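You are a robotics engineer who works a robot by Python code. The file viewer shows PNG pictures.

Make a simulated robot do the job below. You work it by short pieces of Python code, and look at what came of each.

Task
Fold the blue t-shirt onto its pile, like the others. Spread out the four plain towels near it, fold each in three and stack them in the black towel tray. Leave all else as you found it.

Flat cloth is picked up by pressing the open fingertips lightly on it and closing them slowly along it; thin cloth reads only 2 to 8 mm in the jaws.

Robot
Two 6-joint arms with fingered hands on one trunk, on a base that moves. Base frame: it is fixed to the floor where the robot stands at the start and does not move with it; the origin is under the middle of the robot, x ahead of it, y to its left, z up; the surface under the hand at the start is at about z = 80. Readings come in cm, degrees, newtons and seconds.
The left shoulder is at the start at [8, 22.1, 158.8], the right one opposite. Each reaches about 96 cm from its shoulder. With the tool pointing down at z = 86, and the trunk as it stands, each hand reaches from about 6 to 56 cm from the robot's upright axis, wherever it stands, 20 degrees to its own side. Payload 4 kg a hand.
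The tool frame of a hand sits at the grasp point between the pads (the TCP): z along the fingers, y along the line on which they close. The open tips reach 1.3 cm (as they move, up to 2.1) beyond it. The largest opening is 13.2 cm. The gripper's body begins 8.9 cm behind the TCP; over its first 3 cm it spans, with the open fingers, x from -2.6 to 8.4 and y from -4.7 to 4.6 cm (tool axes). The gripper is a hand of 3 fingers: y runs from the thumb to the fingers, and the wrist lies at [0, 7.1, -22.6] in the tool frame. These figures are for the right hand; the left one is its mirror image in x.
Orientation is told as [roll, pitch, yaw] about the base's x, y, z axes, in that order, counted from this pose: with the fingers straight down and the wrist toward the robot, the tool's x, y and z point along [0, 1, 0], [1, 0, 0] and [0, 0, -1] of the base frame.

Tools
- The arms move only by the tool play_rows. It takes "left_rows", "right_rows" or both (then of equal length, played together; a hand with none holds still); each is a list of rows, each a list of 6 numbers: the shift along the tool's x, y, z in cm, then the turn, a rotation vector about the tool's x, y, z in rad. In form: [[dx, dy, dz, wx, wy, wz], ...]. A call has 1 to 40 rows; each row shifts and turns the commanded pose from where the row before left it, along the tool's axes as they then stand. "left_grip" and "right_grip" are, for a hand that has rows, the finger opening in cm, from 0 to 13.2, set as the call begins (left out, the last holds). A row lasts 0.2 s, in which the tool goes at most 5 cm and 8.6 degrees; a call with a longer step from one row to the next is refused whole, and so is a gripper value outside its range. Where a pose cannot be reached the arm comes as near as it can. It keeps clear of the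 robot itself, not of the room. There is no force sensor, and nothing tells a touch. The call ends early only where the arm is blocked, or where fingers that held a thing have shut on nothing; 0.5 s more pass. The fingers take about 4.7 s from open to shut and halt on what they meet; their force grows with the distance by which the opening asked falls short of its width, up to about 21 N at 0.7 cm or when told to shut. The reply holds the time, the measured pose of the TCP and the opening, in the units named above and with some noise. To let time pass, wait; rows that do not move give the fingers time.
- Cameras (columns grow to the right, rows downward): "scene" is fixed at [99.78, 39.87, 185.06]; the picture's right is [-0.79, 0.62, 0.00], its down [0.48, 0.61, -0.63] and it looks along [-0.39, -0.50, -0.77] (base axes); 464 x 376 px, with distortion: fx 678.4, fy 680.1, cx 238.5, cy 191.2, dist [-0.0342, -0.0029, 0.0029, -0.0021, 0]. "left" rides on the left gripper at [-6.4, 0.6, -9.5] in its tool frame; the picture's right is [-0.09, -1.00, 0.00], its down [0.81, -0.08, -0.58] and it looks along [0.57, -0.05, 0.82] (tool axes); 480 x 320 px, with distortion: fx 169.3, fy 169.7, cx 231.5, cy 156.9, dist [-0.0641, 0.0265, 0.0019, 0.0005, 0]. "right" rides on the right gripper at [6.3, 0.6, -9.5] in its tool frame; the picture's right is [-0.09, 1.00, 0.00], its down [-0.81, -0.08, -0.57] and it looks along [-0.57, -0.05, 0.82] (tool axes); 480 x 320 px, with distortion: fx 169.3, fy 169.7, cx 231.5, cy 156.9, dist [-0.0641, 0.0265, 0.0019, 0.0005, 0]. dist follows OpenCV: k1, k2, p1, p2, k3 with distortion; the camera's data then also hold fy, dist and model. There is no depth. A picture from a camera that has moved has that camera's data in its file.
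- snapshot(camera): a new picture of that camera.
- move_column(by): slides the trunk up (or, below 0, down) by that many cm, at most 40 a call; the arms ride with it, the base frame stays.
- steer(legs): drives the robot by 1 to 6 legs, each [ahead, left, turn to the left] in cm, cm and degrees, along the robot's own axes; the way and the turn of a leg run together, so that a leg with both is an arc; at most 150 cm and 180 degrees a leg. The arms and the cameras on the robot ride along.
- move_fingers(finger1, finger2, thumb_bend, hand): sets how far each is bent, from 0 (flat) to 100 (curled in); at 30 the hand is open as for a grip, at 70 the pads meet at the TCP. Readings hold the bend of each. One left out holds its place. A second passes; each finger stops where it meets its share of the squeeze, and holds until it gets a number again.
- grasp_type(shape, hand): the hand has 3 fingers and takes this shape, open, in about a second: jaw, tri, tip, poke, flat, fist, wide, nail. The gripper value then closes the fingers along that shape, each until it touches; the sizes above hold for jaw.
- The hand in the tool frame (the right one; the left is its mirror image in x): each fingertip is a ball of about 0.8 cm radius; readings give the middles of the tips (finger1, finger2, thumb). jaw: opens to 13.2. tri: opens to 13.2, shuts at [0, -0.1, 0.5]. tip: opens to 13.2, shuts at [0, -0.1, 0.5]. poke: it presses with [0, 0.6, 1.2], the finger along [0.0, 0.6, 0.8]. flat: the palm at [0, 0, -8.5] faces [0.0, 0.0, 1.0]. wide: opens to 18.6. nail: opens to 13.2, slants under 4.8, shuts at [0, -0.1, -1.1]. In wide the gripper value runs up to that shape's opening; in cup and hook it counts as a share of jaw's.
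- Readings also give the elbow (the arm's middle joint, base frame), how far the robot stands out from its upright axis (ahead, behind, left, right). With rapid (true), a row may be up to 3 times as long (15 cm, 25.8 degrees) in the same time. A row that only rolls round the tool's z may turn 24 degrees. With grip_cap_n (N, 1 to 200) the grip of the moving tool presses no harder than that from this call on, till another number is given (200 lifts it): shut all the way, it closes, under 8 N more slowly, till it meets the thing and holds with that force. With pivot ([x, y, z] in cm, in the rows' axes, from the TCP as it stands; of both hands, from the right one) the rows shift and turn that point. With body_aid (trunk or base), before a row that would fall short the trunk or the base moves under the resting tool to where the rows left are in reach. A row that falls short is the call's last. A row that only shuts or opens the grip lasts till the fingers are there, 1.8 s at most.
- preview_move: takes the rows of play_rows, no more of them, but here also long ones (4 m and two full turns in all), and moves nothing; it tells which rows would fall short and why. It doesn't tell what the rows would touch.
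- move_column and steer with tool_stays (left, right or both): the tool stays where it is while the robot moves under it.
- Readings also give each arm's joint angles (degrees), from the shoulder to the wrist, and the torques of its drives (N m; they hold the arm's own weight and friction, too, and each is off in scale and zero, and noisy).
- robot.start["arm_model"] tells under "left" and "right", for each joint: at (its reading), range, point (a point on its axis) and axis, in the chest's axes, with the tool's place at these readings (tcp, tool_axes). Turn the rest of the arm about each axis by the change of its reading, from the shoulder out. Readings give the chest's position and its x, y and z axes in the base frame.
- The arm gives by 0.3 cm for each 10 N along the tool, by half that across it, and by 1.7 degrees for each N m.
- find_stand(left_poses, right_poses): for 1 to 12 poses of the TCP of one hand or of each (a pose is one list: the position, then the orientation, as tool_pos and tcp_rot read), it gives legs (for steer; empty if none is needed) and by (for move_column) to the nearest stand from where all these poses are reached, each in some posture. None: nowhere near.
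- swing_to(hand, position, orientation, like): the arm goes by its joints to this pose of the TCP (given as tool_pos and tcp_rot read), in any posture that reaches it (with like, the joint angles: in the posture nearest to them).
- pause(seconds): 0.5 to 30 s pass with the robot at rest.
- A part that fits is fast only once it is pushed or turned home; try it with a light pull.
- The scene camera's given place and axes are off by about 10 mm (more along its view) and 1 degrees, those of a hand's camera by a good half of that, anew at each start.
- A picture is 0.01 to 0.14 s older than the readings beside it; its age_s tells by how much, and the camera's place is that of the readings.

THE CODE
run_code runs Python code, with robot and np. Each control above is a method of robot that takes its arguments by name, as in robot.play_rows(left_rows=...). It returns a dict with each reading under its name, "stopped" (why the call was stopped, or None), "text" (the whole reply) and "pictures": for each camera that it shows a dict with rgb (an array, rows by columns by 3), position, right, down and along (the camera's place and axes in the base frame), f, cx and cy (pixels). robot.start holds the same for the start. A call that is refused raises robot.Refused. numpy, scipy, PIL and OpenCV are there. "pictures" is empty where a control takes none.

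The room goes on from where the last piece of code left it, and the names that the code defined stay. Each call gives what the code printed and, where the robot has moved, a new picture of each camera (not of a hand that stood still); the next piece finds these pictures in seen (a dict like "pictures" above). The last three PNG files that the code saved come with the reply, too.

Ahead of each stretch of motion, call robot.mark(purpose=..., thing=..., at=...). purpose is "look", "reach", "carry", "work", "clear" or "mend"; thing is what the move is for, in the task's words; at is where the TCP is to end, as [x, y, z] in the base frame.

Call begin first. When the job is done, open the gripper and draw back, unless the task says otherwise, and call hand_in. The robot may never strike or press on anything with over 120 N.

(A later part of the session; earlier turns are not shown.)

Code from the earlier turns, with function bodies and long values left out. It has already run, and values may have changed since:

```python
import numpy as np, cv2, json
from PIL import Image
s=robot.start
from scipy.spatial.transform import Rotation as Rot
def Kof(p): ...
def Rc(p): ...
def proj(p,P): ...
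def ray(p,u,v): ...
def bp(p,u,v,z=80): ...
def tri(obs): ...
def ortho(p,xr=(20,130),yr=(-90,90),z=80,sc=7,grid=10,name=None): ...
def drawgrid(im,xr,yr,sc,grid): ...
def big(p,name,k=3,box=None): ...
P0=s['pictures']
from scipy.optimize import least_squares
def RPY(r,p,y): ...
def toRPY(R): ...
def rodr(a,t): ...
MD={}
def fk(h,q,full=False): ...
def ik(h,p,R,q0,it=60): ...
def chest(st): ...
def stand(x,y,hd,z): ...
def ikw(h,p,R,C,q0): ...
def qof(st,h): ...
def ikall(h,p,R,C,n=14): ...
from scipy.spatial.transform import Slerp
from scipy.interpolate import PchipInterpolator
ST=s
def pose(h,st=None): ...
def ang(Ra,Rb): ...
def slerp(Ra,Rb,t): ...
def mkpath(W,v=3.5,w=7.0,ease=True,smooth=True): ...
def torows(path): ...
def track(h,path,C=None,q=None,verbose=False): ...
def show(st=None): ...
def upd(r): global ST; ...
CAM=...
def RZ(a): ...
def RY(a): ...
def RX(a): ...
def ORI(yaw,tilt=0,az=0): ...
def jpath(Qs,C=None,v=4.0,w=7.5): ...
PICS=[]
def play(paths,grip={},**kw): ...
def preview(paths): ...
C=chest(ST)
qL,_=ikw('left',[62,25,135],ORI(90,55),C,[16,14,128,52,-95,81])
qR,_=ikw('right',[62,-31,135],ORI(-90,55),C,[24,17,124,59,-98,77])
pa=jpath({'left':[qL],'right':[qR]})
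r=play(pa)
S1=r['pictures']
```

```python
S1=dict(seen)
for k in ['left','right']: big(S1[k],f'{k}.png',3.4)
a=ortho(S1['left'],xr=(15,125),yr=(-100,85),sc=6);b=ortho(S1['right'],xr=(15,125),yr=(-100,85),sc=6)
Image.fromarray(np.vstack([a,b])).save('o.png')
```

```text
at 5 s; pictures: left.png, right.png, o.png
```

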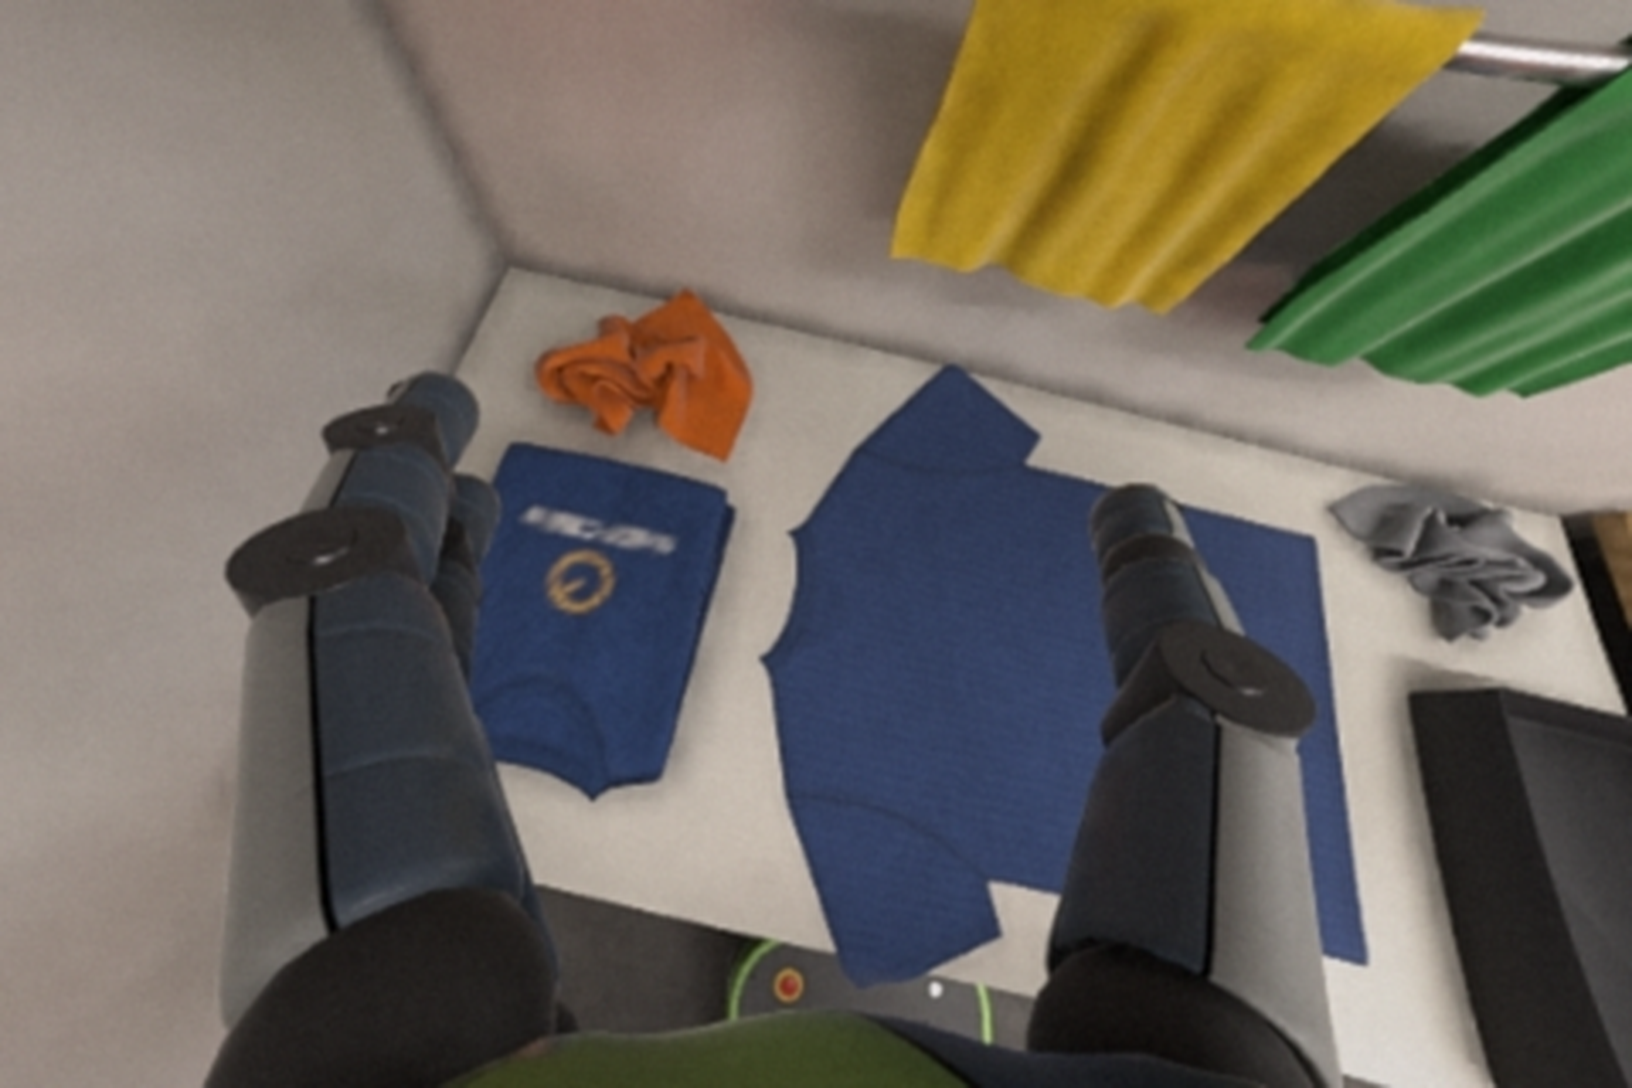

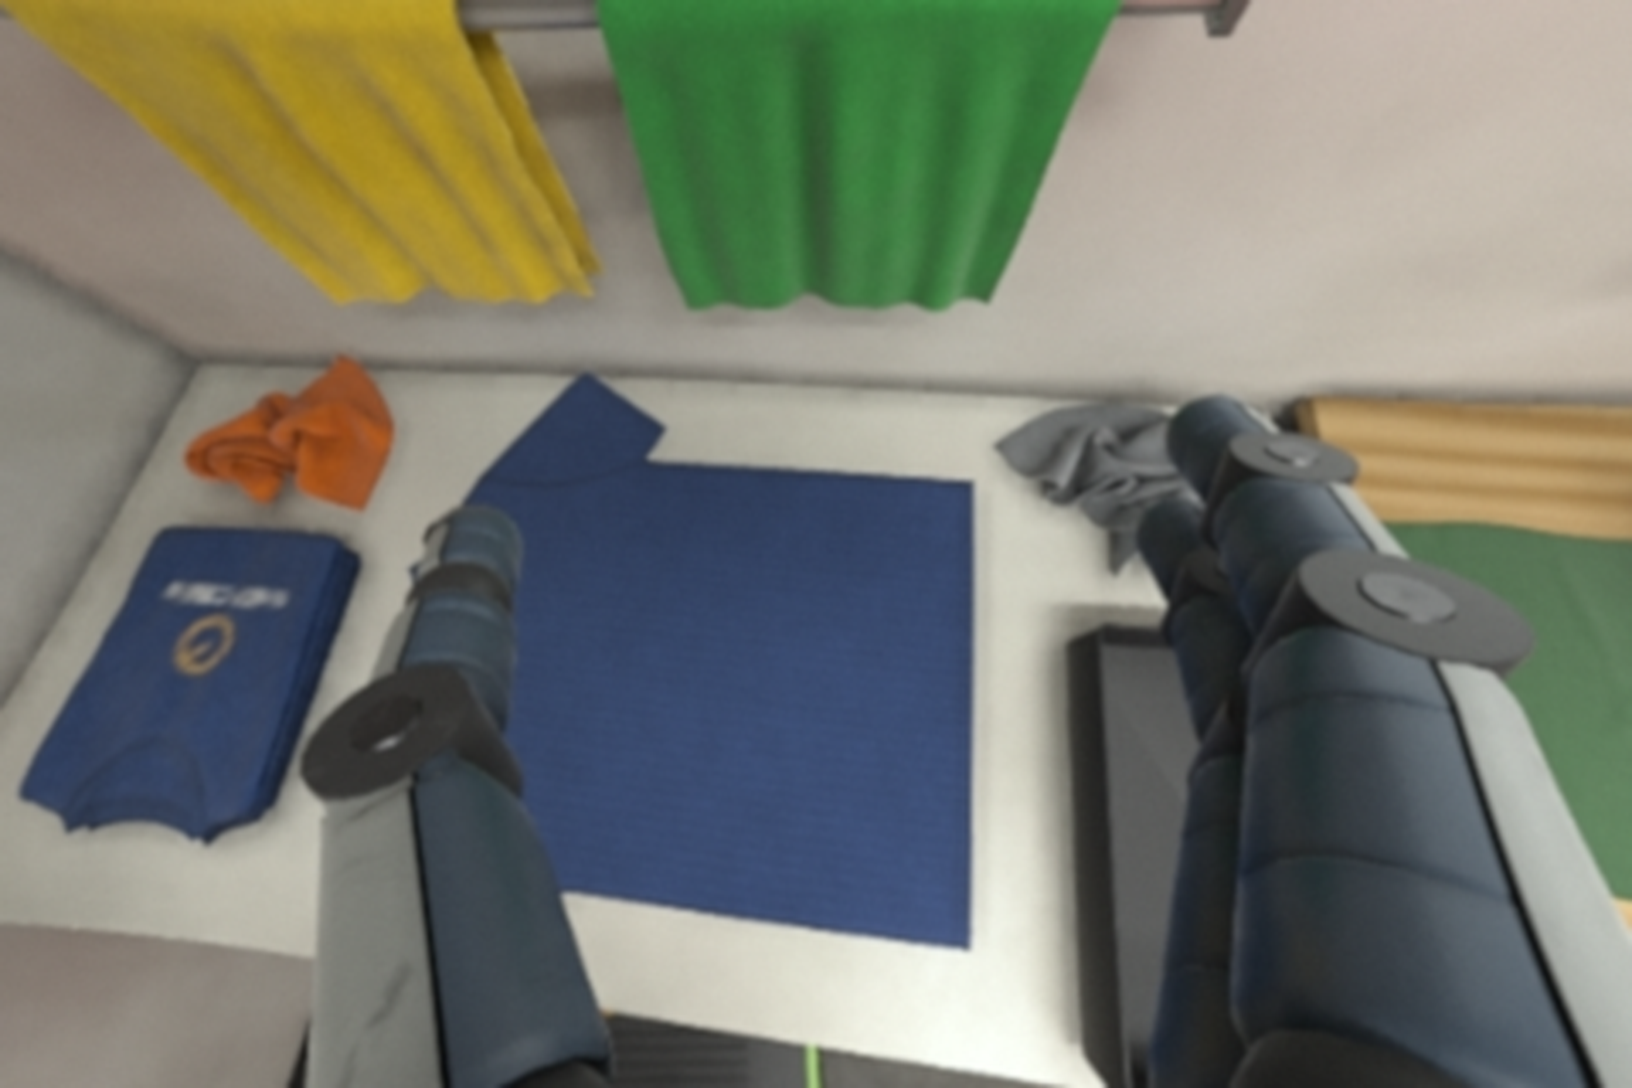

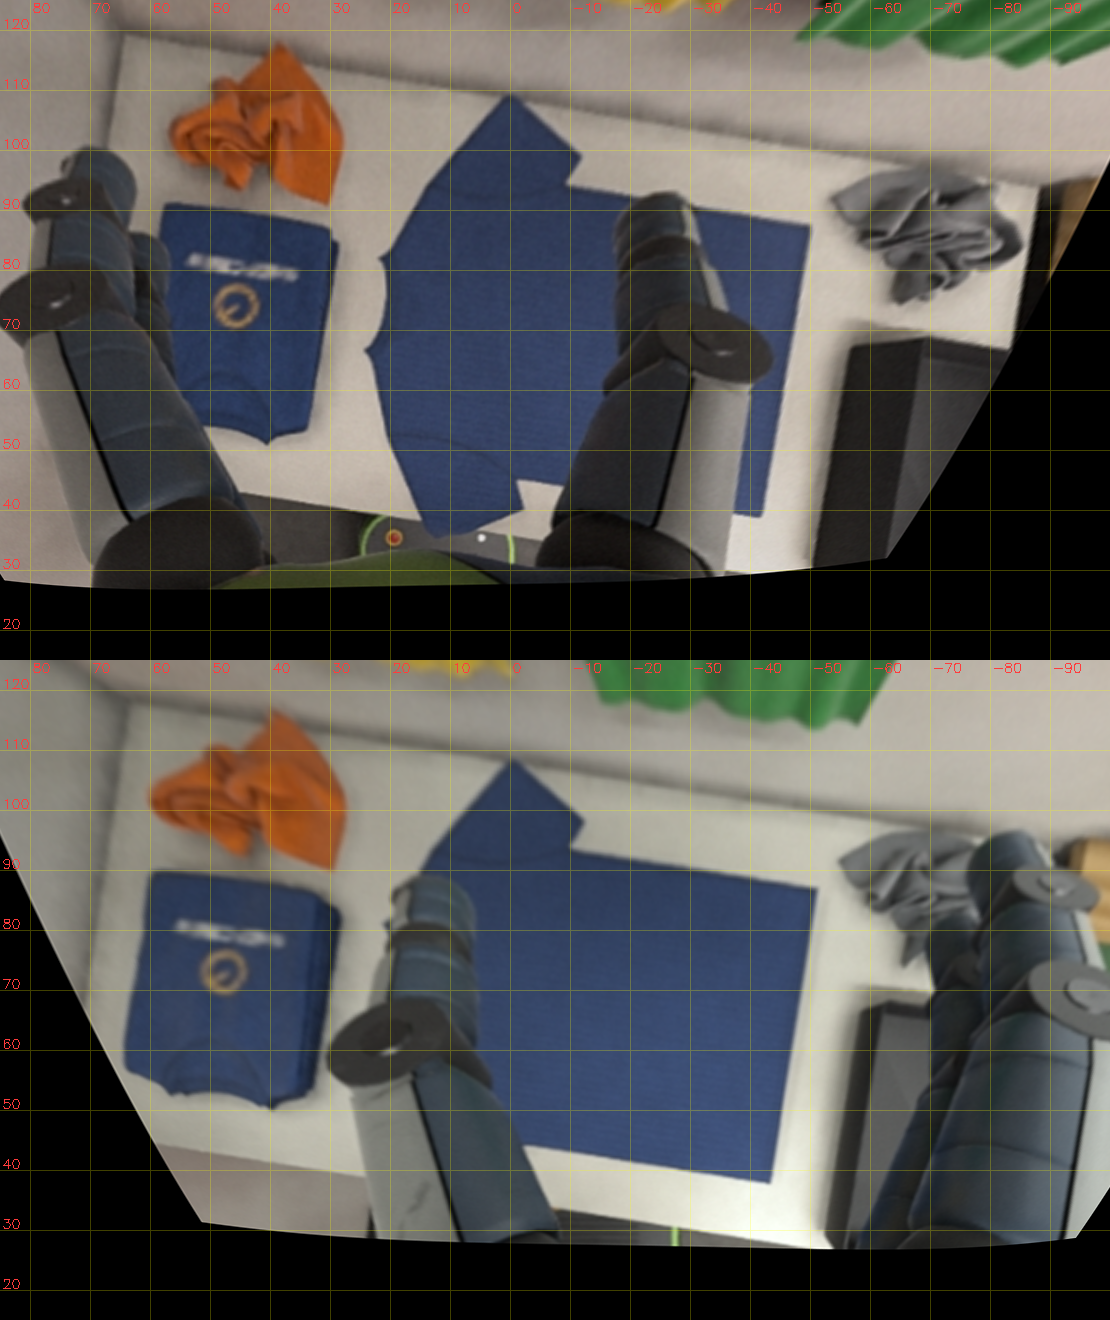

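```python
PIC={'sc':S1['scene'],'sc0':P0['scene'],'L1':S1['left'],'R1':S1['right'],'L0':P0['left'],'R0':P0['right']}
def f34(x,y,k=3.4): return ((x+.5)/k-.5,(y+.5)/k-.5)
F={ 'hemfar':{'sc':(12,208),'L1':f34(1313,537),'R1':f34(972,482),},
 'hemnear':{'sc':(236.5,122),'L1':f34(1367,964),'R1':f34(970,948),'R0':f34(533,583,3)},
 'pitnear':{'sc':(345,264),'L1':f34(988,880)},
 'cuffnear':{'sc':(359.5,245.5),'L1':f34(1001,936)},
 'pitfar':{'L1':f34(1025,464),'R1':f34(646,460)},
 'cufffar':{'L1':f34(1041,436),'R1':f34(666,428)},
 'tipfar':{'L1':f34(951,363),'R1':f34(586,372)},
 'neckfar':{'L1':f34(790,533),'L0':f34(22,478,3)},
 'shnear':{'L1':f34(789,799),'L0':f34(611,497,3)},
}
tiles=[]
for n,d in F.items():
    for c,(u,v) in d.items():
        M=np.array([[10,0,100-10*u],[0,10,100-10*v]],float)
        t=cv2.warpAffine(PIC[c]['rgb'],M,(200,200),flags=cv2.INTER_CUBIC)
        cv2.drawMarker(t,(100,100),(255,0,0),cv2.MARKER_CROSS,12,1); cv2.putText(t,n+' '+c,(2,14),0,.5,(255,255,0),1); tiles.append(t)
while len(tiles)%7: tiles.append(np.zeros((200,200,3),np.uint8))
Image.fromarray(np.vstack([np.hstack(tiles[i:i+7]) for i in range(0,len(tiles),7)])).save('t.png')
for n,d in F.items():
    X,res=tri([(PIC[c],*uv) for c,uv in d.items()]); print(n,X.round(1),[r.tolist() for r in res])
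# fingertips seen
tl=[]
for c,h,st in [('sc0','left',s),('sc0','right',s),('L0','left',s),('R0','right',s)]:
    p,R=pose(h,st)
    for ft in st[h+'_fingertips']:
        X=p+R@ft; u,v=proj(PIC[c],X)[0]; k=8 if c=='sc0' else 5
        M=np.array([[k,0,100-k*u],[0,k,100-k*v]],float); t=cv2.warpAffine(PIC[c]['rgb'],M,(200,200),flags=cv2.INTER_CUBIC)
        rad=0.8/np.linalg.norm(X-PIC[c]['position'])*PIC[c]['f']*k
        cv2.circle(t,(100,100),int(rad),(255,0,0),1); cv2.putText(t,c+h,(2,14),0,.5,(255,255,0),1); tl.append(t)
Image.fromarray(np.vstack([np.hstack(tl[:6]),np.hstack(tl[6:])])).save('t2.png')
```

```text
hemfar [ 85.8 -49.7  81.7] [[-4.9, 4.9], [4.0, 2.0], [-2.1, 0.8]]
hemnear [ 37.8 -42.6  80.3] [[-8.7, 5.4], [4.7, 4.7], [-2.0, 0.9], [-4.8, -0.3]]
pitnear [46.8  2.  88.5] [[1.3, 1.8], [1.3, 0.2]]
cuffnear [42.4  1.  88.8] [[1.5, 2.3], [1.7, 0.3]]
pitfar [94.4 -9.6 79.2] [[-0.1, 0.7], [-0.1, -0.7]]
cufffar [ 98.9 -12.2  79.4] [[-0.1, 0.7], [-0.1, -0.7]]
tipfar [ 1.096e+02 -1.000e-01  7.910e+01] [[-0.1, 0.8], [-0.1, -0.7]]
neckfar [82.1 21.9 78.6] [[-0.9, 0.6], [-4.7, -1.5]]
shnear [51.7 20.2 79.1] [[-0.3, 1.3], [-2.8, -0.9]]
at 5 s; pictures: t.png, t2.png
```

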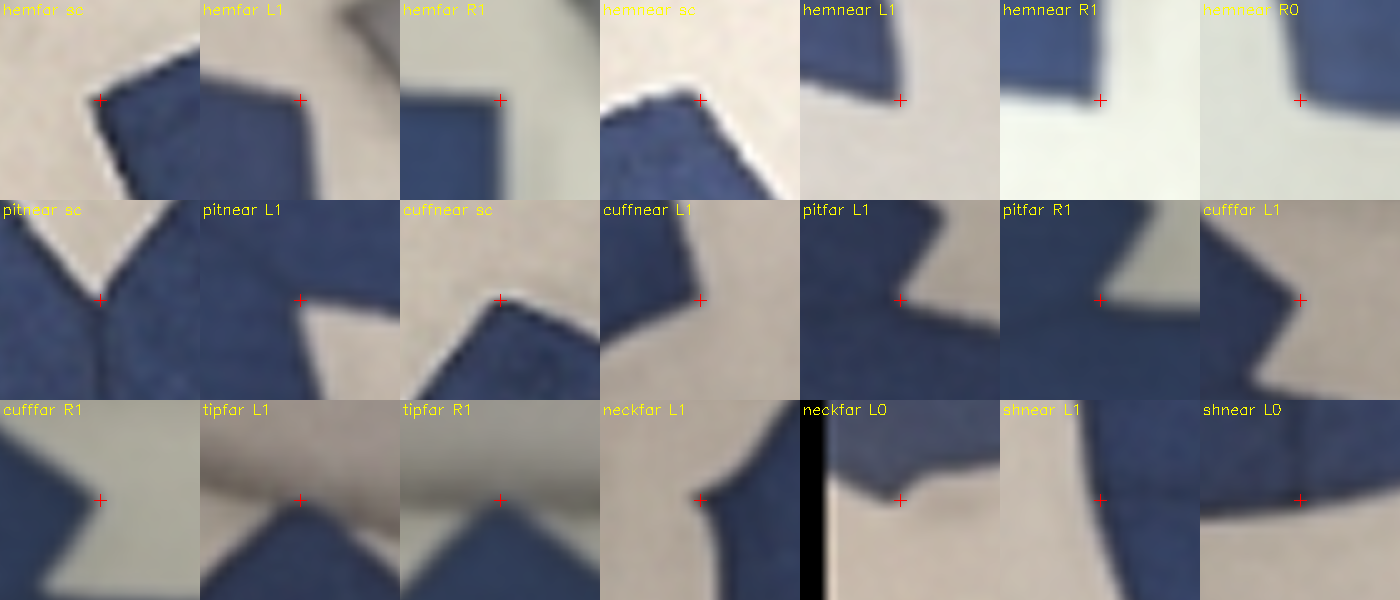

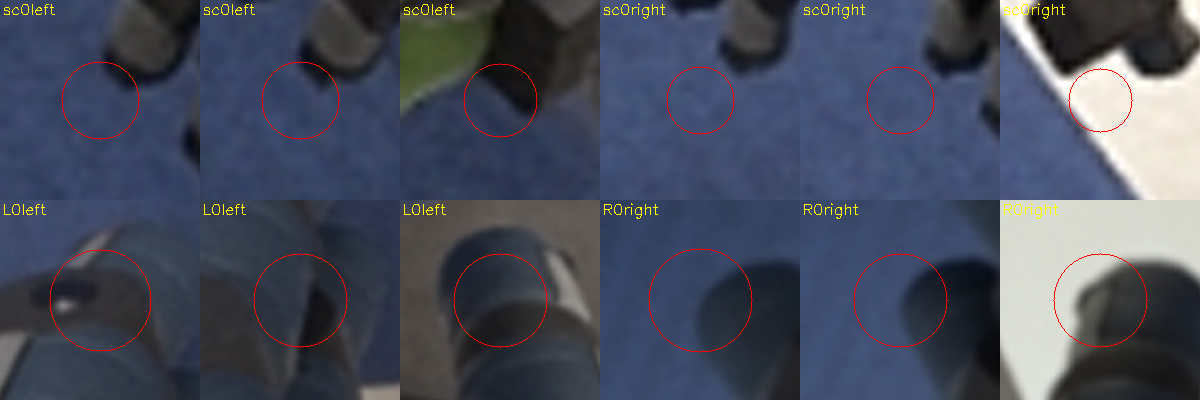

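```python
F['hemfar']['sc']=(10.7,207.8);F['hemnear']['sc']=(236,120.8);F['neckfar']['L0']=(F['neckfar']['L0'][0]-.8,F['neckfar']['L0'][1]+.6);F['shnear']['L0']=(F['shnear']['L0'][0],F['shnear']['L0'][1]+1)
WHO={'sc':'scene','sc0':'scene','L0':'left','L1':'left','R0':'right','R1':'right'}
TIP=[]
for c,h,offs in [('sc0','left',[(5.4,-6.5),(5,-6.5),None]),('sc0','right',[(6.5,-7.2),(7,-7.2),(7.7,-6.9)]),('L0','left',[(4.4,-5),None,(-2,-5)]),('R0','right',[(9.6,2),(10,1),(9,1.6)])]:
    p,R=pose(h,s)
    for ft,o in zip(s[h+'_fingertips'],offs):
        if o: X=p+R@ft; TIP.append((c,X,proj(PIC[c],X)[0]+o))
def corr(p,x):
    q=dict(p); R=Rc(p); q['position']=np.array(p['position'])+R.T@x[:3]
    Rn=Rot.from_rotvec(np.radians(x[3:6])).as_matrix()@R; q['right'],q['down'],q['along']=Rn; return q
names=list(F)
def resid(x):
    cal={'scene':x[0:6],'left':x[6:12],'right':x[12:18]}; z=x[18]; r=[]
    pc={c:corr(PIC[c],cal[WHO[c]]) for c in PIC}
    for i,n in enumerate(names):
        X=[x[19+2*i],x[20+2*i],z]
        for c,uv in F[n].items(): r+=list((proj(pc[c],X)[0]-uv)/0.6)
    for c,X,uv in TIP: r+=list((proj(pc[c],X)[0]-uv)/(1 if c=='sc0' else 2.5))
    r+=list(x[0:6]/[.8,.8,1.5,.7,.7,.7])+list(x[6:12]/.45)+list(x[12:18]/.45)+[(z-80)/1.5]
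    return np.array(r)
x0=np.r_[np.zeros(18),80,np.concatenate([bp(PIC['L1'],*F[n]['L1'])[:2] for n in names])]
sol=least_squares(resid,x0); x=sol.x
print(x[:18].reshape(3,6).round(2),'z',x[18].round(2),'sd',np.sqrt(np.linalg.inv(sol.jac.T@sol.jac)[18,18]).round(2)); print(sol.fun.round(1))
CAL={'scene':x[0:6],'left':x[6:12],'right':x[12:18]}; ZT=x[18]
for i,n in enumerate(names): print(n,x[19+2*i:21+2*i].round(1))
def cam(k,pics=None): return corr((pics or seen)[k],CAL[k])
L1,R1,SC=cam('left',S1),cam('right',S1),cam('scene',S1)
for n,pp,uv in [('backleft',L1,f34(510,266)),('backright',L1,f34(1560,517)),('front',L1,f34(535,885)),('front',L1,f34(830,950)),('front',SC,(464,339)),('front',SC,(245,73)),('frontR',R1,f34(0,922)),('frontR',R1,f34(1070,1085)),('backleftR',R1,f34(197,364))]: print(n,bp(pp,*uv,ZT).round(1))
for n,a,b in [('yl',(893,256),(338,302)),('yr',(1163,312),(592,294)),('gl',(1248,347),(690,308)),('ytopr',(1482,10),(455,0)),('logo',(580,582),(203,645)),('pilefl',(512,444),(160,530)),('pileneck',(594,799),(208,845)),('or1',(724,461),(362,510)),('or2',(688,290),(343,355)),('gr1',(1329,508),(995,446))]:
    X,res=tri([(L1,*f34(*a)),(R1,*f34(*b))]); print(n,X.round(1),[r.tolist() for r in res])
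```

```text
[[ 0.08  0.35 -0.01  0.45  0.61  0.63]
 [-0.08  0.27 -0.61  0.53 -0.07  0.27]
 [-0.63 -0.17 -0.02  0.2   0.16 -0.11]] z 80.36 sd 0.21
[ 0.4  0.2  0.5 -0.4  0.2 -0.4 -0.9 -0.   0.   0.3 -0.1  0.4 -0.2 -0.4
 -0.2  0.2 -0.   0.5  0.3  0.2  0.6 -0.2 -0.  -0.2  0.1  0.2 -0.3 -0.1
  0.3  0.2  0.4 -0.2 -0.4  0.1 -0.5  1.1 -0.3  0.2 -0.7 -0.5  0.2 -0.4
 -0.   0.1  0.2  0.2  0.5 -0.5  0.1 -0.5 -0.3 -0.1  1.   0.2 -0.8  0.2
  0.2 -0.  -0.4  0.2  0.   0.1  0.1  0.4 -0.   0.6  0.9  0.9 -0.2  0.6
 -1.4  1.2 -0.2  0.6 -1.4 -0.4 -0.   0.4  0.3 -0.2  0.2]
hemfar [ 86.7 -50.2]
hemnear [ 37.9 -42.5]
pitnear [44.  -1.4]
cuffnear [39.1 -2.7]
pitfar [93.4 -9.2]
cufffar [ 97.9 -11.8]
tipfar [108.2   0.2]
neckfar [80.5 21.7]
shnear [51.2 20.2]
backleft [117.7  63.9  80.4]
backright [ 93.1 -88.6  80.4]
front [41.7 44.9 80.4]
front [37.3 15.1 80.4]
front [38.2 21.9 80.4]
front [ 26.8 -53.4  80.4]
frontR [44.6 60.4 80.4]
frontR [ 27.1 -49.8  80.4]
backleftR [117.8  64.4  80.4]
yl [100.8  15.  105.1] [[0.1, -0.4], [0.2, 0.4]]
yr [ 97.7 -11.6 105.4] [[0.1, -0.2], [0.1, 0.2]]
gl [ 95.5 -20.8 104.6] [[0.1, -0.2], [0.0, 0.2]]
ytopr [ 98.2 -12.7 128.4] [[-2.2, 2.7], [-0.9, -2.4]]
logo [72.1 44.6 83.7] [[0.0, -0.2], [0.0, 0.2]]
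pilefl [87.8 55.4 84. ] [[-0.0, -0.0], [0.0, 0.0]]
pileneck [50.  40.3 80.5] [[0.0, -0.1], [-0.0, 0.1]]
or1 [89.9 30.5 80.1] [[0.0, -0.2], [0.0, 0.2]]
or2 [115.1  38.1  81.6] [[-0.0, -0.2], [0.1, 0.1]]
gr1 [ 91.3 -53.8  80.3] [[0.0, -0.0], [0.0, 0.1]]
at 5 s; pictures: none, as the robot has not moved
```

```python
TH=-9.05; RT=RZ(TH)   # table axes in base frame
def toB(p): return RT@np.array(p,float)
def toT(p): return RT.T@np.array(p,float)
def pose(h,st=None):
    st=st or ST
    return toT(st[h+'_tool_pos']),RT.T@RPY(*st[h+'_tcp_rot'])
def chest(st=None):
    st=st or ST
    U,_,Vt=np.linalg.svd(np.array(st['chest axes']).T)
    return toT(st['chest position']),RT.T@U@Vt
def cam(k,pics=None):
    q=corr((pics or seen)[k],CAL[k])
    for a in ['position','right','down','along']: q[a]=toT(q[a])
    return q
def mark(purpose,thing,at): robot.mark(purpose=purpose,thing=thing,at=[round(float(a),1) for a in toB(at)])
def base(): 
    x,y,hd=ST['robot x, y, heading']; p=toT([x,y,0]); return np.array([p[0],p[1],hd-TH])
def show():
    print('t',ST['time'],'stopped',ST['stopped'],'base(T)',base().round(1),'chest z',ST['chest position'][2])
    for h in ['left','right']:
        p,R=pose(h); print(' ',h,p.round(2),'z',R[:,2].round(2),'y',R[:,1].round(2),'gap',ST[h+'_finger_gap'],'q',qof(ST,h).round(0).tolist())
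L1,R1,SC=cam('left',S1),cam('right',S1),cam('scene',S1)
show()
for z in [20,22,25,30]: print(z,toB(bp(SC,420,252,z)).round(1),toB(bp(SC,413,268,z)).round(1),toB(bp(SC,382,238,z)).round(1),toB(bp(SC,440,214,z)).round(1))
a=ortho(L1,xr=(28,112),yr=(-75,85),sc=9,z=80.3,name='a.png');b=ortho(R1,xr=(28,112),yr=(-75,85),sc=9,z=80.3,name='b.png')
big(SC,'sc.png',3.2)
```

```text
t 5.2 stopped None base(T) [-0.   0.4  9. ] chest z 158.74
  left [ 57.19  34.46 135.09] z [ 0.81  0.13 -0.57] y [-0.16  0.99 -0.  ] gap 13.2 q [16.0, 14.0, 129.0, 53.0, -95.0, 82.0]
  right [ 65.95 -20.8  135.13] z [ 0.81  0.13 -0.57] y [ 0.16 -0.99  0.  ] gap 13.2 q [24.0, 16.0, 125.0, 59.0, -99.0, 78.0]
20 [ -8.5 -15.1  20. ] [ -2.9 -12.5  20. ] [ -3.2 -25.3  20. ] [-23.6 -20.9  20. ]
22 [ -7.2 -14.4  22. ] [ -1.6 -11.8  22. ] [ -2.  -24.6  22. ] [-22.1 -20.1  22. ]
25 [ -5.2 -13.4  25. ] [  0.2 -10.9  25. ] [ -0.1 -23.4  25. ] [-19.9 -19.   25. ]
30 [ -2.  -11.7  30. ] [ 3.4 -9.3 30. ] [  3.1 -21.4  30. ] [-16.1 -17.2  30. ]
at 5 s; pictures: a.png, b.png, sc.png
```

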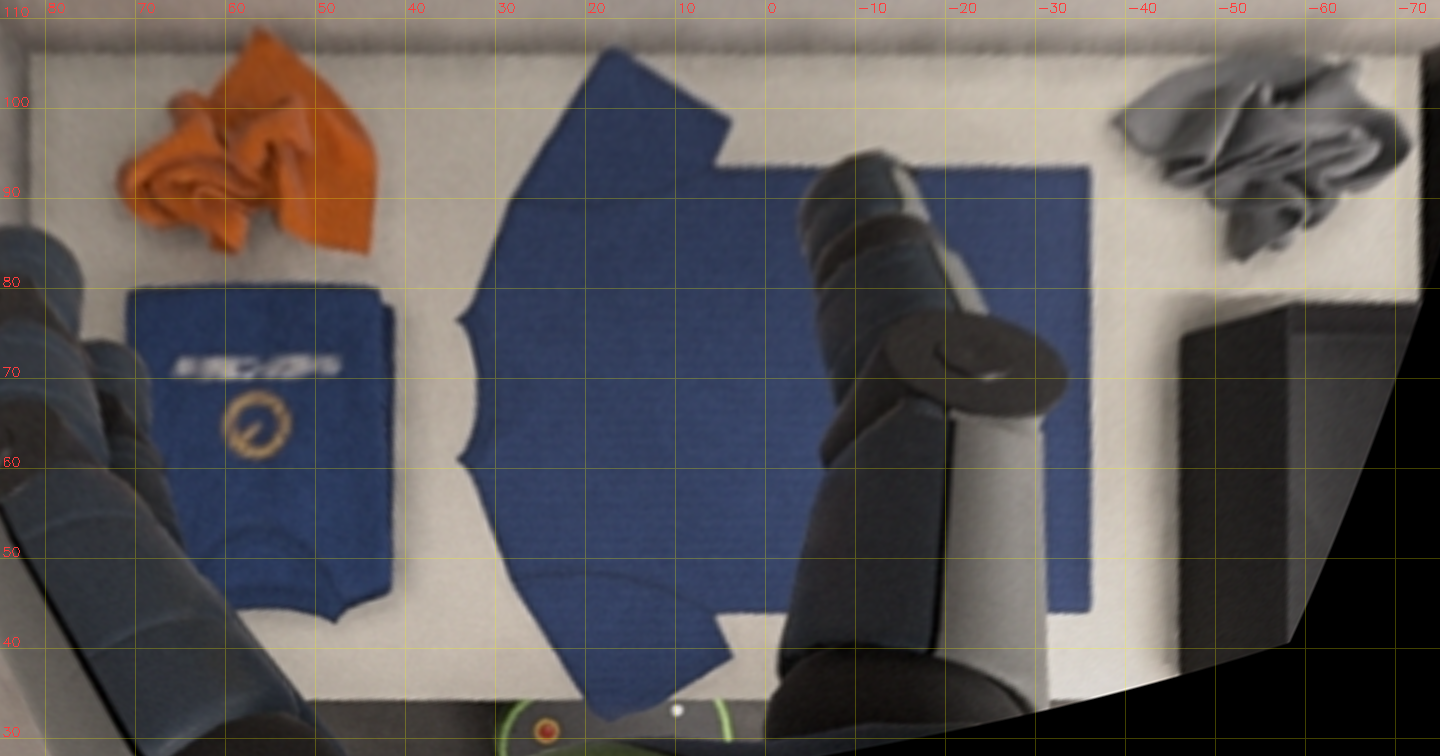

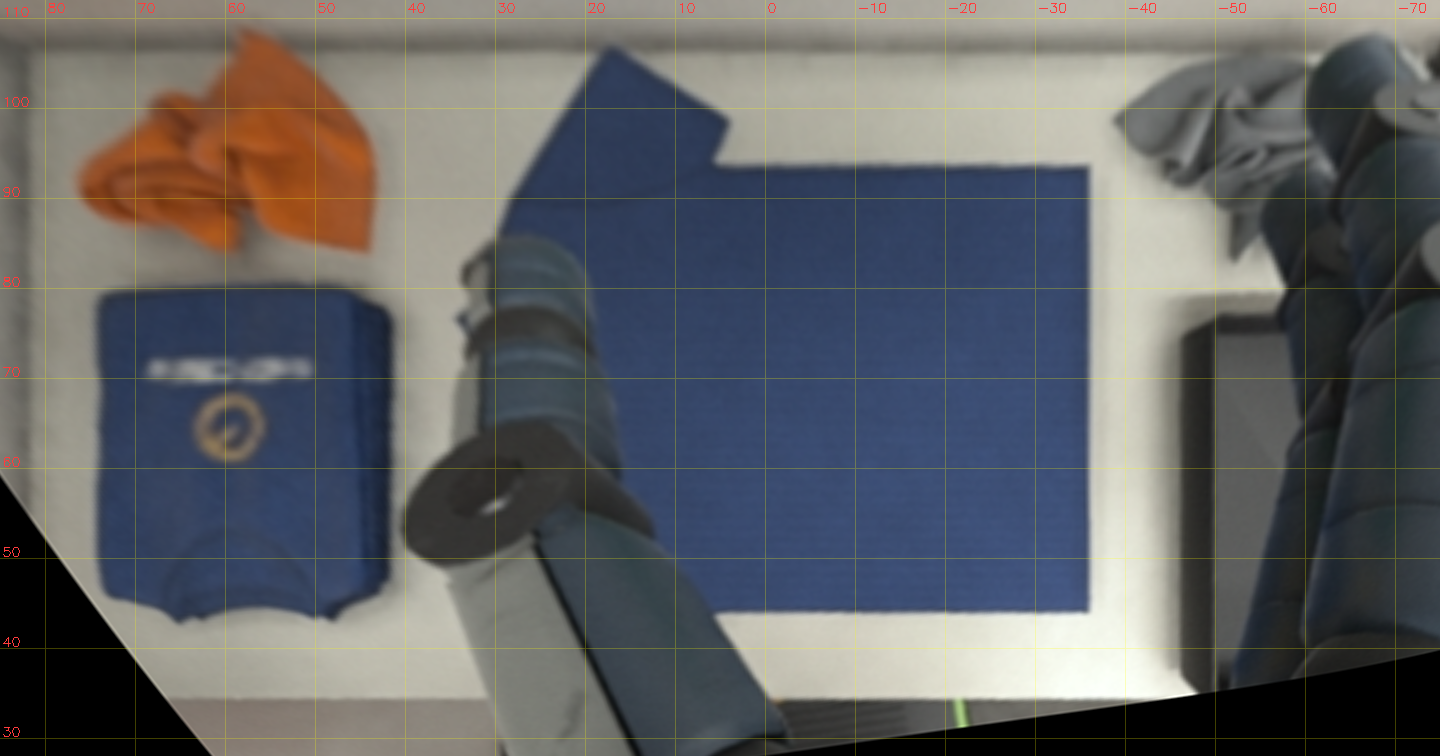

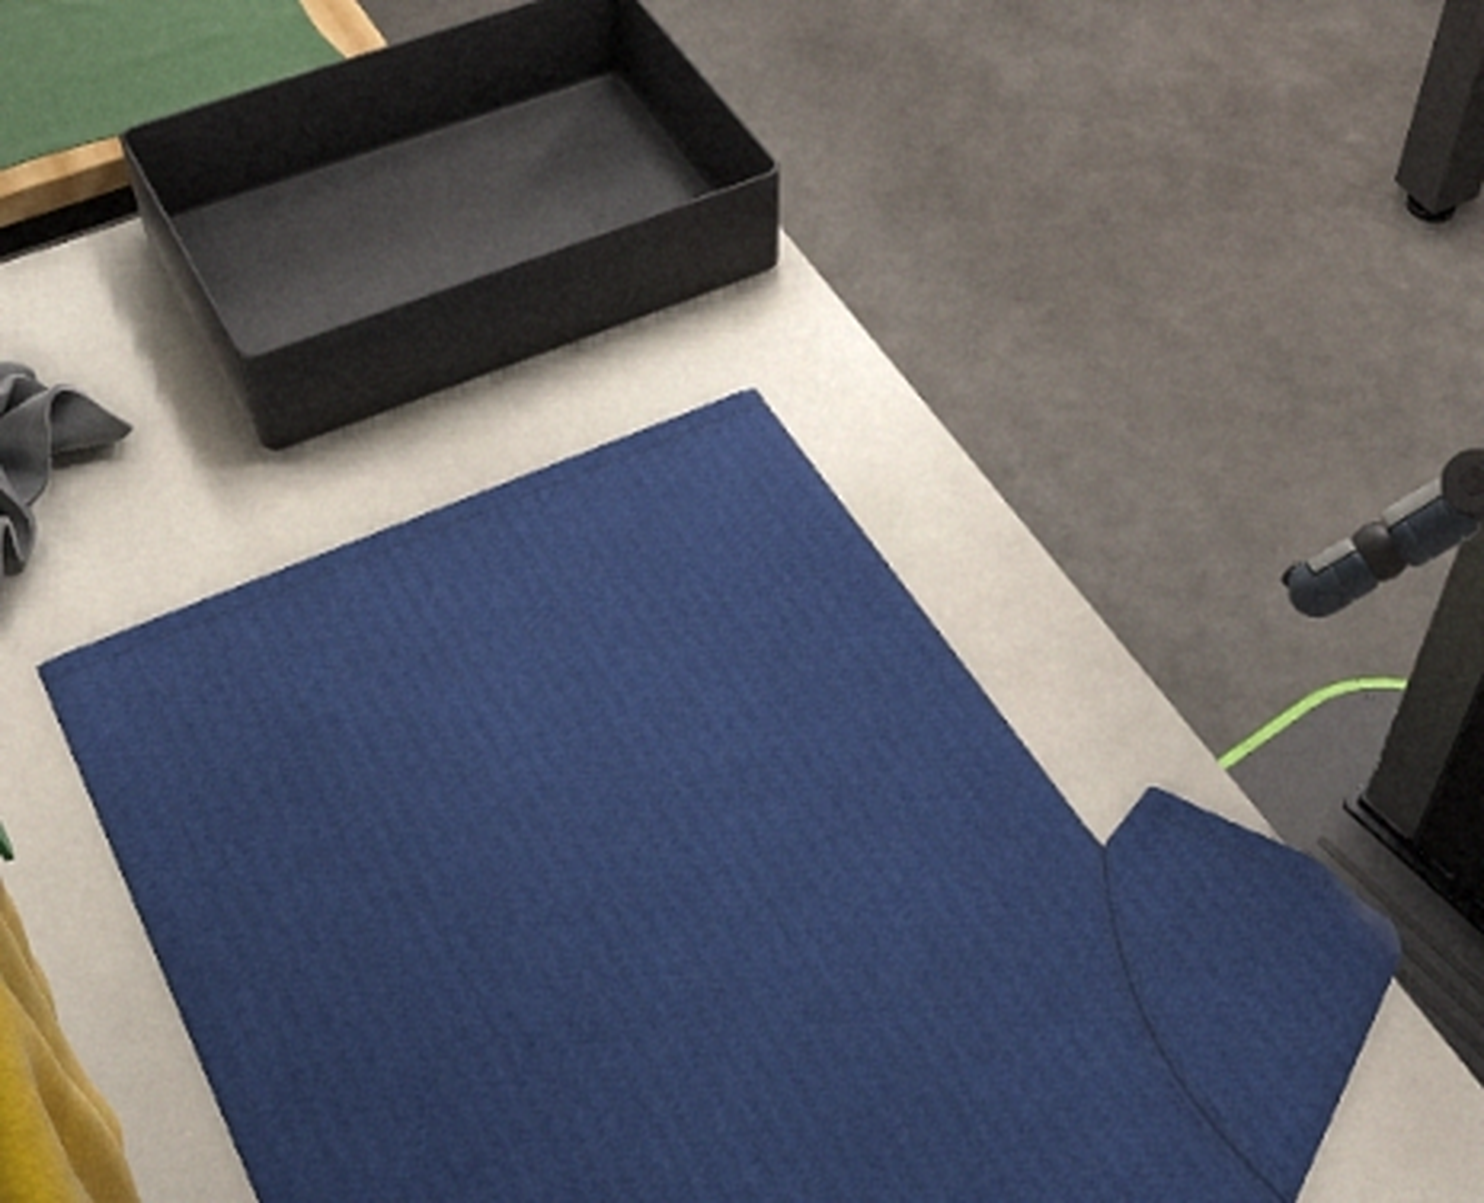

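```python
print('other leg',bp(SC,447,67,0).round(0))
for n,uv in [('tray nl bottom',(242.5,82)),('tray fl bottom',(84,140))]: print(n,bp(SC,*uv,80).round(1))
for z in [88,89,90]: print(z,[bp(SC,*uv,z).round(1).tolist() for uv in [(243,53),(78,112),(39,42)]])
SG={'left':1,'right':-1}
def PAR(h,yaw=175,tilt=0,az=0): return ORI(SG[h]*yaw,tilt,az)
for bu in [0,10,20]:
  for cz in [158.7,148]:
    C=stand(bu,-9,0,cz); print('base',bu,'z',cz)
    for h,pts in [('left',[(38,16,82,0),(55,16,98,-20),(70,16,84,-45)]),('right',[(46,-33.5,82,0),(55,-33.5,89,-20),(62,-33.5,84,-45)])]:
        print('  ',h,[ [o.tolist() for o in ikall(h,p[:3],PAR(h,172,p[3]),C,n=8) if o[4]<0 and o[5]>0] for p in pts])
```

```text
other leg [-85. -92.   0.]
tray nl bottom [ 36.7 -46.4  80. ]
tray fl bottom [ 74.7 -46.5  80. ]
88 [[36.3, -46.9, 88.0], [74.5, -46.7, 88.0], [74.6, -72.0, 88.0]]
89 [[36.9, -45.8, 89.0], [74.6, -45.6, 89.0], [74.8, -70.7, 89.0]]
90 [[37.5, -44.8, 90.0], [74.8, -44.6, 90.0], [74.9, -69.4, 90.0]]
base 0 z 158.7
   left [[[10.0, -16.0, 82.0, 23.0, -30.0, 146.0]], [[5.0, 16.0, 77.0, 7.0, -74.0, 168.0]], []]
   right [[[6.0, -4.0, 72.0, 19.0, -30.0, 153.0]], [[4.0, 19.0, 56.0, 8.0, -57.0, 166.0]], []]
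base 0 z 148
   left [[[10.0, -22.0, 106.0, 15.0, -47.0, 156.0]], [[5.0, 17.0, 93.0, 7.0, -91.0, 170.0]], []]
   right [[[6.0, -10.0, 96.0, 12.0, -48.0, 161.0]], [[4.0, 16.0, 80.0, 7.0, -76.0, 168.0]], []]
base 10 z 158.7
   left [[[17.0, -29.0, 91.0, 34.0, -29.0, 130.0]], [[6.0, 0.0, 97.0, 7.0, -78.0, 167.0]], []]
   right [[[9.0, -19.0, 85.0, 23.0, -29.0, 146.0]], [[5.0, 2.0, 80.0, 8.0, -63.0, 165.0]], []]
base 10 z 148
   left [[[17.0, -36.0, 114.0, 23.0, -43.0, 143.0]], [[6.0, 3.0, 112.0, 7.0, -96.0, 169.0]], []]
   right [[[9.0, -25.0, 108.0, 16.0, -46.0, 155.0]], [[5.0, 0.0, 100.0, 7.0, -81.0, 168.0]], [[4.0, 33.0, 40.0, 5.0, -78.0, 169.0]]]
base 20 z 158.7
   left [[[53.0, -40.0, 94.0, 51.0, -46.0, 85.0]], [[8.0, -15.0, 111.0, 8.0, -78.0, 165.0]], []]
   right [[[18.0, -32.0, 92.0, 36.0, -28.0, 127.0]], [[7.0, -13.0, 95.0, 8.0, -63.0, 163.0]], [[4.0, 22.0, 38.0, 5.0, -66.0, 167.0]]]
base 20 z 148
   left [[[53.0, -49.0, 118.0, 43.0, -55.0, 98.0]], [[8.0, -12.0, 127.0, 8.0, -96.0, 167.0]], [[4.0, 28.0, 49.0, 5.0, -82.0, 169.0]]]
   right [[[18.0, -39.0, 115.0, 25.0, -42.0, 141.0]], [[7.0, -15.0, 114.0, 8.0, -80.0, 166.0]], [[4.0, 12.0, 72.0, 5.0, -90.0, 169.0]]]
at 5 s; pictures: none, as the robot has not moved
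```

```python
def _prep(h):
    m=MD[h]; S=m['pt'][1].copy(); E=m['pt'][2]; W=m['pt'][4]
    m['S']=S; m['wt']=m['R'].T@(W-m['tcp']); m['phi0']=np.arctan2(*(W-S)[1::-1])
    e=E-S; w=W-E; d=np.array([np.cos(m['phi0']),np.sin(m['phi0']),0])
    m['L1']=np.hypot(e@d,e[2]); m['L2']=np.hypot(w@d,w[2]); m['a1']=np.arctan2(e[2],e@d); m['a2']=np.arctan2(w[2],w@d)
for h in MD: _prep(h)
def sang(ax,a,b):
    a=a-ax*(ax@a); b=b-ax*(ax@b); return np.arctan2(ax@np.cross(a,b),a@b)
def wrap(a): return (a+180)%360-180
def aik(h,p,R,C):
    m=MD[h]; p=C[1].T@(np.array(p,float)-C[0]); R=C[1].T@R
    W=p+R@m['wt']-m['S']; rho=np.hypot(W[0],W[1]); D=np.hypot(rho,W[2]); L1,L2=m['L1'],m['L2']
    if D>L1+L2 or D<abs(L1-L2): return []
    out=[]
    for back in (0,1):
        phi=np.arctan2(W[1],W[0])+np.pi*back; rr=-rho if back else rho
        d1=wrap(np.degrees((phi-m['phi0'])*np.sign(m['ax'][0][2])))
        if abs(m['at'][0]+d1)>125: continue
        g=np.arctan2(W[2],rr); a1=g-np.arccos((L1*L1+D*D-L2*L2)/(2*L1*D)); a2=g+np.arccos((L2*L2+D*D-L1*L1)/(2*L2*D))
        d2=a1-m['a1']; d3=a2-m['a2']-d2
        R3=rodr(m['ax'][0],np.radians(d1))@rodr(m['ax'][1],d2+d3); Q=R3.T@R@m['R'].T
        a4,a5,a6=m['ax'][3:]; t=Q@a6; th0=sang(a5,a6,a4); c=np.arccos(np.clip(a4@t,-1,1))
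        for d5 in (th0+c,th0-c):
            R5=rodr(a5,d5); d4=sang(a4,R5@a6,t); R6=(rodr(a4,d4)@R5).T@Q; d6=sang(a6,a5,R6@a5)
            out.append(wrap(m['at']+np.r_[d1,np.degrees([d2,d3,d4,d5,d6])]))
    return out
def margin(h,q):
    rg=MD[h]['rg']; mm=np.minimum(q-rg[:,0],rg[:,1]-q); mm[2]=min(mm[2],(q[2]-18)); return mm
def atrack(h,path,C,q=None):
    "follow a path in one branch; returns joint array (nan where out of reach)"
    Q=[]
    for p,R in path:
        S=aik(h,p,R,C)
        if not S: Q.append(np.full(6,np.nan)); continue
        if q is None: q=max([a for a in S if a[4]<0],key=lambda a:margin(h,a).min())
        else:
            q2=min(S,key=lambda a:np.abs(wrap(a-q)).sum()); q=q+wrap(q2-q)
        Q.append(q)
    return np.array(Q)
def check(paths,C=None,cont=True,pr=True):
    cur=C is None; C=C or chest(); res={}
    for h,pa in paths.items():
        Q=atrack(h,pa,C,qof(ST,h) if (cur and cont) else None)
        if np.isnan(Q).any():
            res[h]=-99
            if pr: print(h,'OUT OF REACH rows',np.where(np.isnan(Q[:,0]))[0].tolist(),'of',len(Q))
            continue
        M=np.array([margin(h,q) for q in Q]); res[h]=M.min()
        if pr:
            el=np.array([C[0]+C[1]@fk(h,q,True)[2][2] for q in Q]); wr=np.array([p+R@MD[h]['wt'] for p,R in pa]); i,j=np.unravel_index(M.argmin(),M.shape)
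            print(h,'n',len(pa)-1,'margin %.0f (row %d j%d)'%(M.min(),i,j+1),'maxstep %.0f'%(np.abs(np.diff(Q,axis=0)).max() if len(Q)>1 else 0),'q0',Q[0].round(0).tolist(),'qend',Q[-1].round(0).tolist(),'elbow zmin %.0f'%el[:,2].min(),'wrist umax %.0f zmin %.0f'%(wr[:,0].max(),wr[:,2].min()))
    return min(res.values())
def search(paths,us,vs,hds,zs,top=6):
    out=[]
    for u in us:
        for v in vs:
            for hd in hds:
                for z in zs: out.append((round(check(paths,stand(u,v,hd,z),pr=False),1),u,v,hd,z))
    out.sort(reverse=True); print(out[:top]); return out
for h in SG: print(aik(h,*pose(h),chest())[0].round(1),aik(h,*pose(h),chest())[1].round(1),qof(ST,h))
nf={'left':[((38,16,82),PAR('left',172)),((55,16,98),PAR('left',172,-20)),((72,16,84),PAR('left',172,-45))],
    'right':[((46,-33.5,82),PAR('right',172)),((55,-33.5,89),PAR('right',172,-20)),((63,-33.5,84),PAR('right',172,-45))]}
o=search(nf,[10,14,18,22],[-12,-9,-6],[0],[158,152,146,140,134],top=14)
```

```text
[  15.7   14.2  128.  -127.6   94.8  -98.4] [ 15.7  14.2 128.   52.4 -94.7  81.6] [ 16.   13.9 128.7  52.6 -95.   81.7]
[  24.2   16.6  124.4 -121.6   98.5 -102.6] [ 24.2  16.6 124.4  58.4 -98.5  77.4] [ 24.3  16.3 125.1  58.6 -98.7  77.7]
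[(np.float64(3.2), 22, -9, 0, 152), (np.float64(2.3), 22, -9, 0, 146), (np.float64(2.2), 18, -9, 0, 146), (np.float64(1.5), 22, -9, 0, 140), (np.float64(1.3), 18, -9, 0, 140), (np.float64(1.2), 14, -9, 0, 140), (np.float64(0.1), 22, -6, 0, 152), (np.float64(-0.6), 22, -12, 0, 152), (np.float64(-1.0), 22, -6, 0, 146), (np.float64(-1.3), 18, -6, 0, 146), (np.float64(-1.4), 18, -12, 0, 146), (np.float64(-1.6), 22, -12, 0, 146), (np.float64(-2.1), 14, -12, 0, 140), (np.float64(-2.3), 22, -6, 0, 140)]
at 5 s; pictures: none, as the robot has not moved
```

```python
def near(h,p,R,C=None,q=None):
    C=C or chest(); q=qof(ST,h) if q is None else q
    S=[a for a in aik(h,p,R,C) if margin(h,a).min()>-0.5]
    return min(S,key=lambda a:np.abs(a-q).sum()) if S else None
Rb=RZ(9.0)
tL=(Rb@[22,24,0]+[0,0.4,99],Rb@PAR('left',168)); tR=(Rb@[28,-25.5,0]+[0,0.4,99],Rb@PAR('right',168))
qL=near('left',*tL); qR=near('right',*tR); print(qL,qR)
pa=jpath({'left':[qL],'right':[qR]},v=4.5,w=8)
check(pa); print([p[0].round(0).tolist() for p in pa['left'][::3]]); print([p[0].round(0).tolist() for p in pa['right'][::3]])
r=robot.preview_move(left_rows=torows(pa['left']),right_rows=torows(pa['right'])); print(r['text'][:300])
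if r['text'].startswith('every row') and min(p[0][2] for h in pa for p in pa[h])>93:
    mark('reach','the blue t-shirt',tL[0]); play(pa,{'left':3.6,'right':3.6}); show(); print(ST['left_fingertips'],ST['right_fingertips'],ST['stands out'],ST['left_bend'])
```

```text
[ 26.94853447 -47.54741196 128.5938366   30.75653998 -52.20973173
 128.14505091] [ 18.98473282 -37.98216472 125.44311994  24.05320521 -54.23628011
 140.73045756]
left n 16 margin 18 (row 16 j3) maxstep 4 q0 [16.0, 14.0, 128.0, 52.0, -95.0, 82.0] qend [26.0, -48.0, 129.0, 31.0, -52.0, 129.0] elbow zmin 121 wrist umax 38 zmin 122
right n 16 margin 16 (row 0 j5) maxstep 4 q0 [24.0, 17.0, 124.0, 58.0, -99.0, 77.0] qend [19.0, -38.0, 125.0, 24.0, -54.0, 141.0] elbow zmin 121 wrist umax 49 zmin 122
[[57.0, 34.0, 135.0], [53.0, 36.0, 127.0], [47.0, 36.0, 118.0], [38.0, 35.0, 109.0], [29.0, 32.0, 103.0], [19.0, 28.0, 99.0]]
[[66.0, -21.0, 135.0], [63.0, -21.0, 128.0], [58.0, -22.0, 118.0], [50.0, -21.0, 110.0], [42.0, -21.0, 104.0], [33.0, -20.0, 99.0]]
left hand would fall short: row 10, 11, 12, 13, 14, 15, 16 (row 10: the arm would meet the robot's body; short by 0.4 cm and 1.0 degrees; no clear posture reaches the last pose from here; it does with the base 7.1 cm ahead and 7.1 to the left; it does with the tool turned by [-3.0, -15.0, 0.0] degre
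at 5 s; pictures: scene
```

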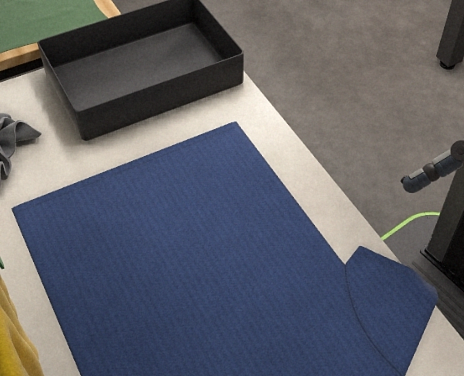

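```python
import re
def prev(paths):
    r=robot.preview_move(**{h+'_rows':torows(paths[h]) for h in paths}); return r['text'].split('\n')[0]
Q=atrack('left',pa['left'],chest(),qof(ST,'left')); print(Q[9].round(0),Q[10].round(0),fk('left',Q[10],True)[2][2].round(1))
for q1 in [-45,-30,-15,0,10,20,35]:
    qq=np.array([q1,-60,125,20,-52,120.]); qm=qof(ST,'left').copy(); qm[0]=q1; qm[1]=20; qm[2]=110
    p=jpath({'left':[qm,qq]},v=6,w=10)
    if len(p['left'])>41: p['left']=p['left'][:41]
    t=prev(p); m=re.search(r'\(row (\d+): ([^;]*)',t)
    if m:
        Q=atrack('left',p['left'],chest(),qof(ST,'left')); i=int(m.group(1)); print(q1,m.group(2),Q[i].round(0),fk('left',Q[i],True)[2][2].round(1),fk('left',Q[i])[0].round(0))
    else: print(q1,t)
```

```text
[ 22. -21. 128.  40. -70. 108.] [ 23. -25. 128.  39. -67. 112.] [ -3.9  17.3 -35.6]
-45 the arm would meet the other arm [-45.  20. 110.  53. -95.  81.] [ 19.4  10.5 -33.8] [ 40. -27. -31.]
-30 every row is in reach
-15 every row is in reach
0 every row is in reach
10 the arm would meet the robot's body [  6. -57. 124.  20. -52. 123.] [-21.6  18.8 -23.7] [  9.  22. -64.]
20 the arm would meet the robot's body [ 20. -32. 118.  30. -65. 108.] [ -7.8  16.6 -33.9] [ 30.  27. -63.]
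35 the arm would meet the robot's body [ 35. -32. 118.  30. -66. 108.] [ -5.9  12.8 -33.9] [ 28.  32. -63.]
at 5 s; pictures: scene
```

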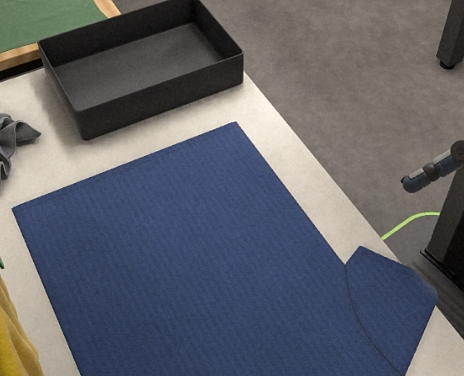

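```python
def elbow(h,q):
    m=MD[h]; a=m['a1']+np.radians(q[1]-m['at'][1]); ph=m['phi0']+np.radians(q[0]-m['at'][0])*np.sign(m['ax'][0][2])
    return m['S']+m['L1']*np.array([np.cos(a)*np.cos(ph),np.cos(a)*np.sin(ph),np.sin(a)])
def margin(h,q):
    rg=MD[h]['rg']; mm=np.minimum(q-rg[:,0],rg[:,1]-q); mm[2]=min(mm[2],(q[2]-18))
    e=elbow(h,q); mm[1]=min(mm[1],3*max(e[0]+1,SG[h]*e[1]-19.3))
    return mm
nf={'left':[((38,16,82),PAR('left',166)),((55,16,98),PAR('left',166,-20)),((70,16,84),PAR('left',166,-42))],
    'right':[((46,-33.5,82),PAR('right',170)),((55,-33.5,89),PAR('right',170,-20)),((62,-33.5,84),PAR('right',170,-42))]}
o=search(nf,[8,10,12,14,16],[-10,-9,-8,-7,-6],[0],[152,148,144,140,136,132],top=14)
```

```text
[(np.float64(-0.3), 8, -6, 0, 136), (np.float64(-0.9), 8, -7, 0, 136), (np.float64(-2.9), 10, -6, 0, 136), (np.float64(-3.1), 10, -6, 0, 140), (np.float64(-3.3), 10, -7, 0, 140), (np.float64(-3.4), 10, -7, 0, 136), (np.float64(-4.3), 8, -8, 0, 136), (np.float64(-5.8), 12, -6, 0, 144), (np.float64(-5.9), 12, -6, 0, 136), (np.float64(-5.9), 8, -6, 0, 132), (np.float64(-6.0), 12, -6, 0, 140), (np.float64(-6.0), 12, -7, 0, 144), (np.float64(-6.1), 8, -7, 0, 132), (np.float64(-6.2), 8, -8, 0, 132)]
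at 5 s; pictures: none, as the robot has not moved
```

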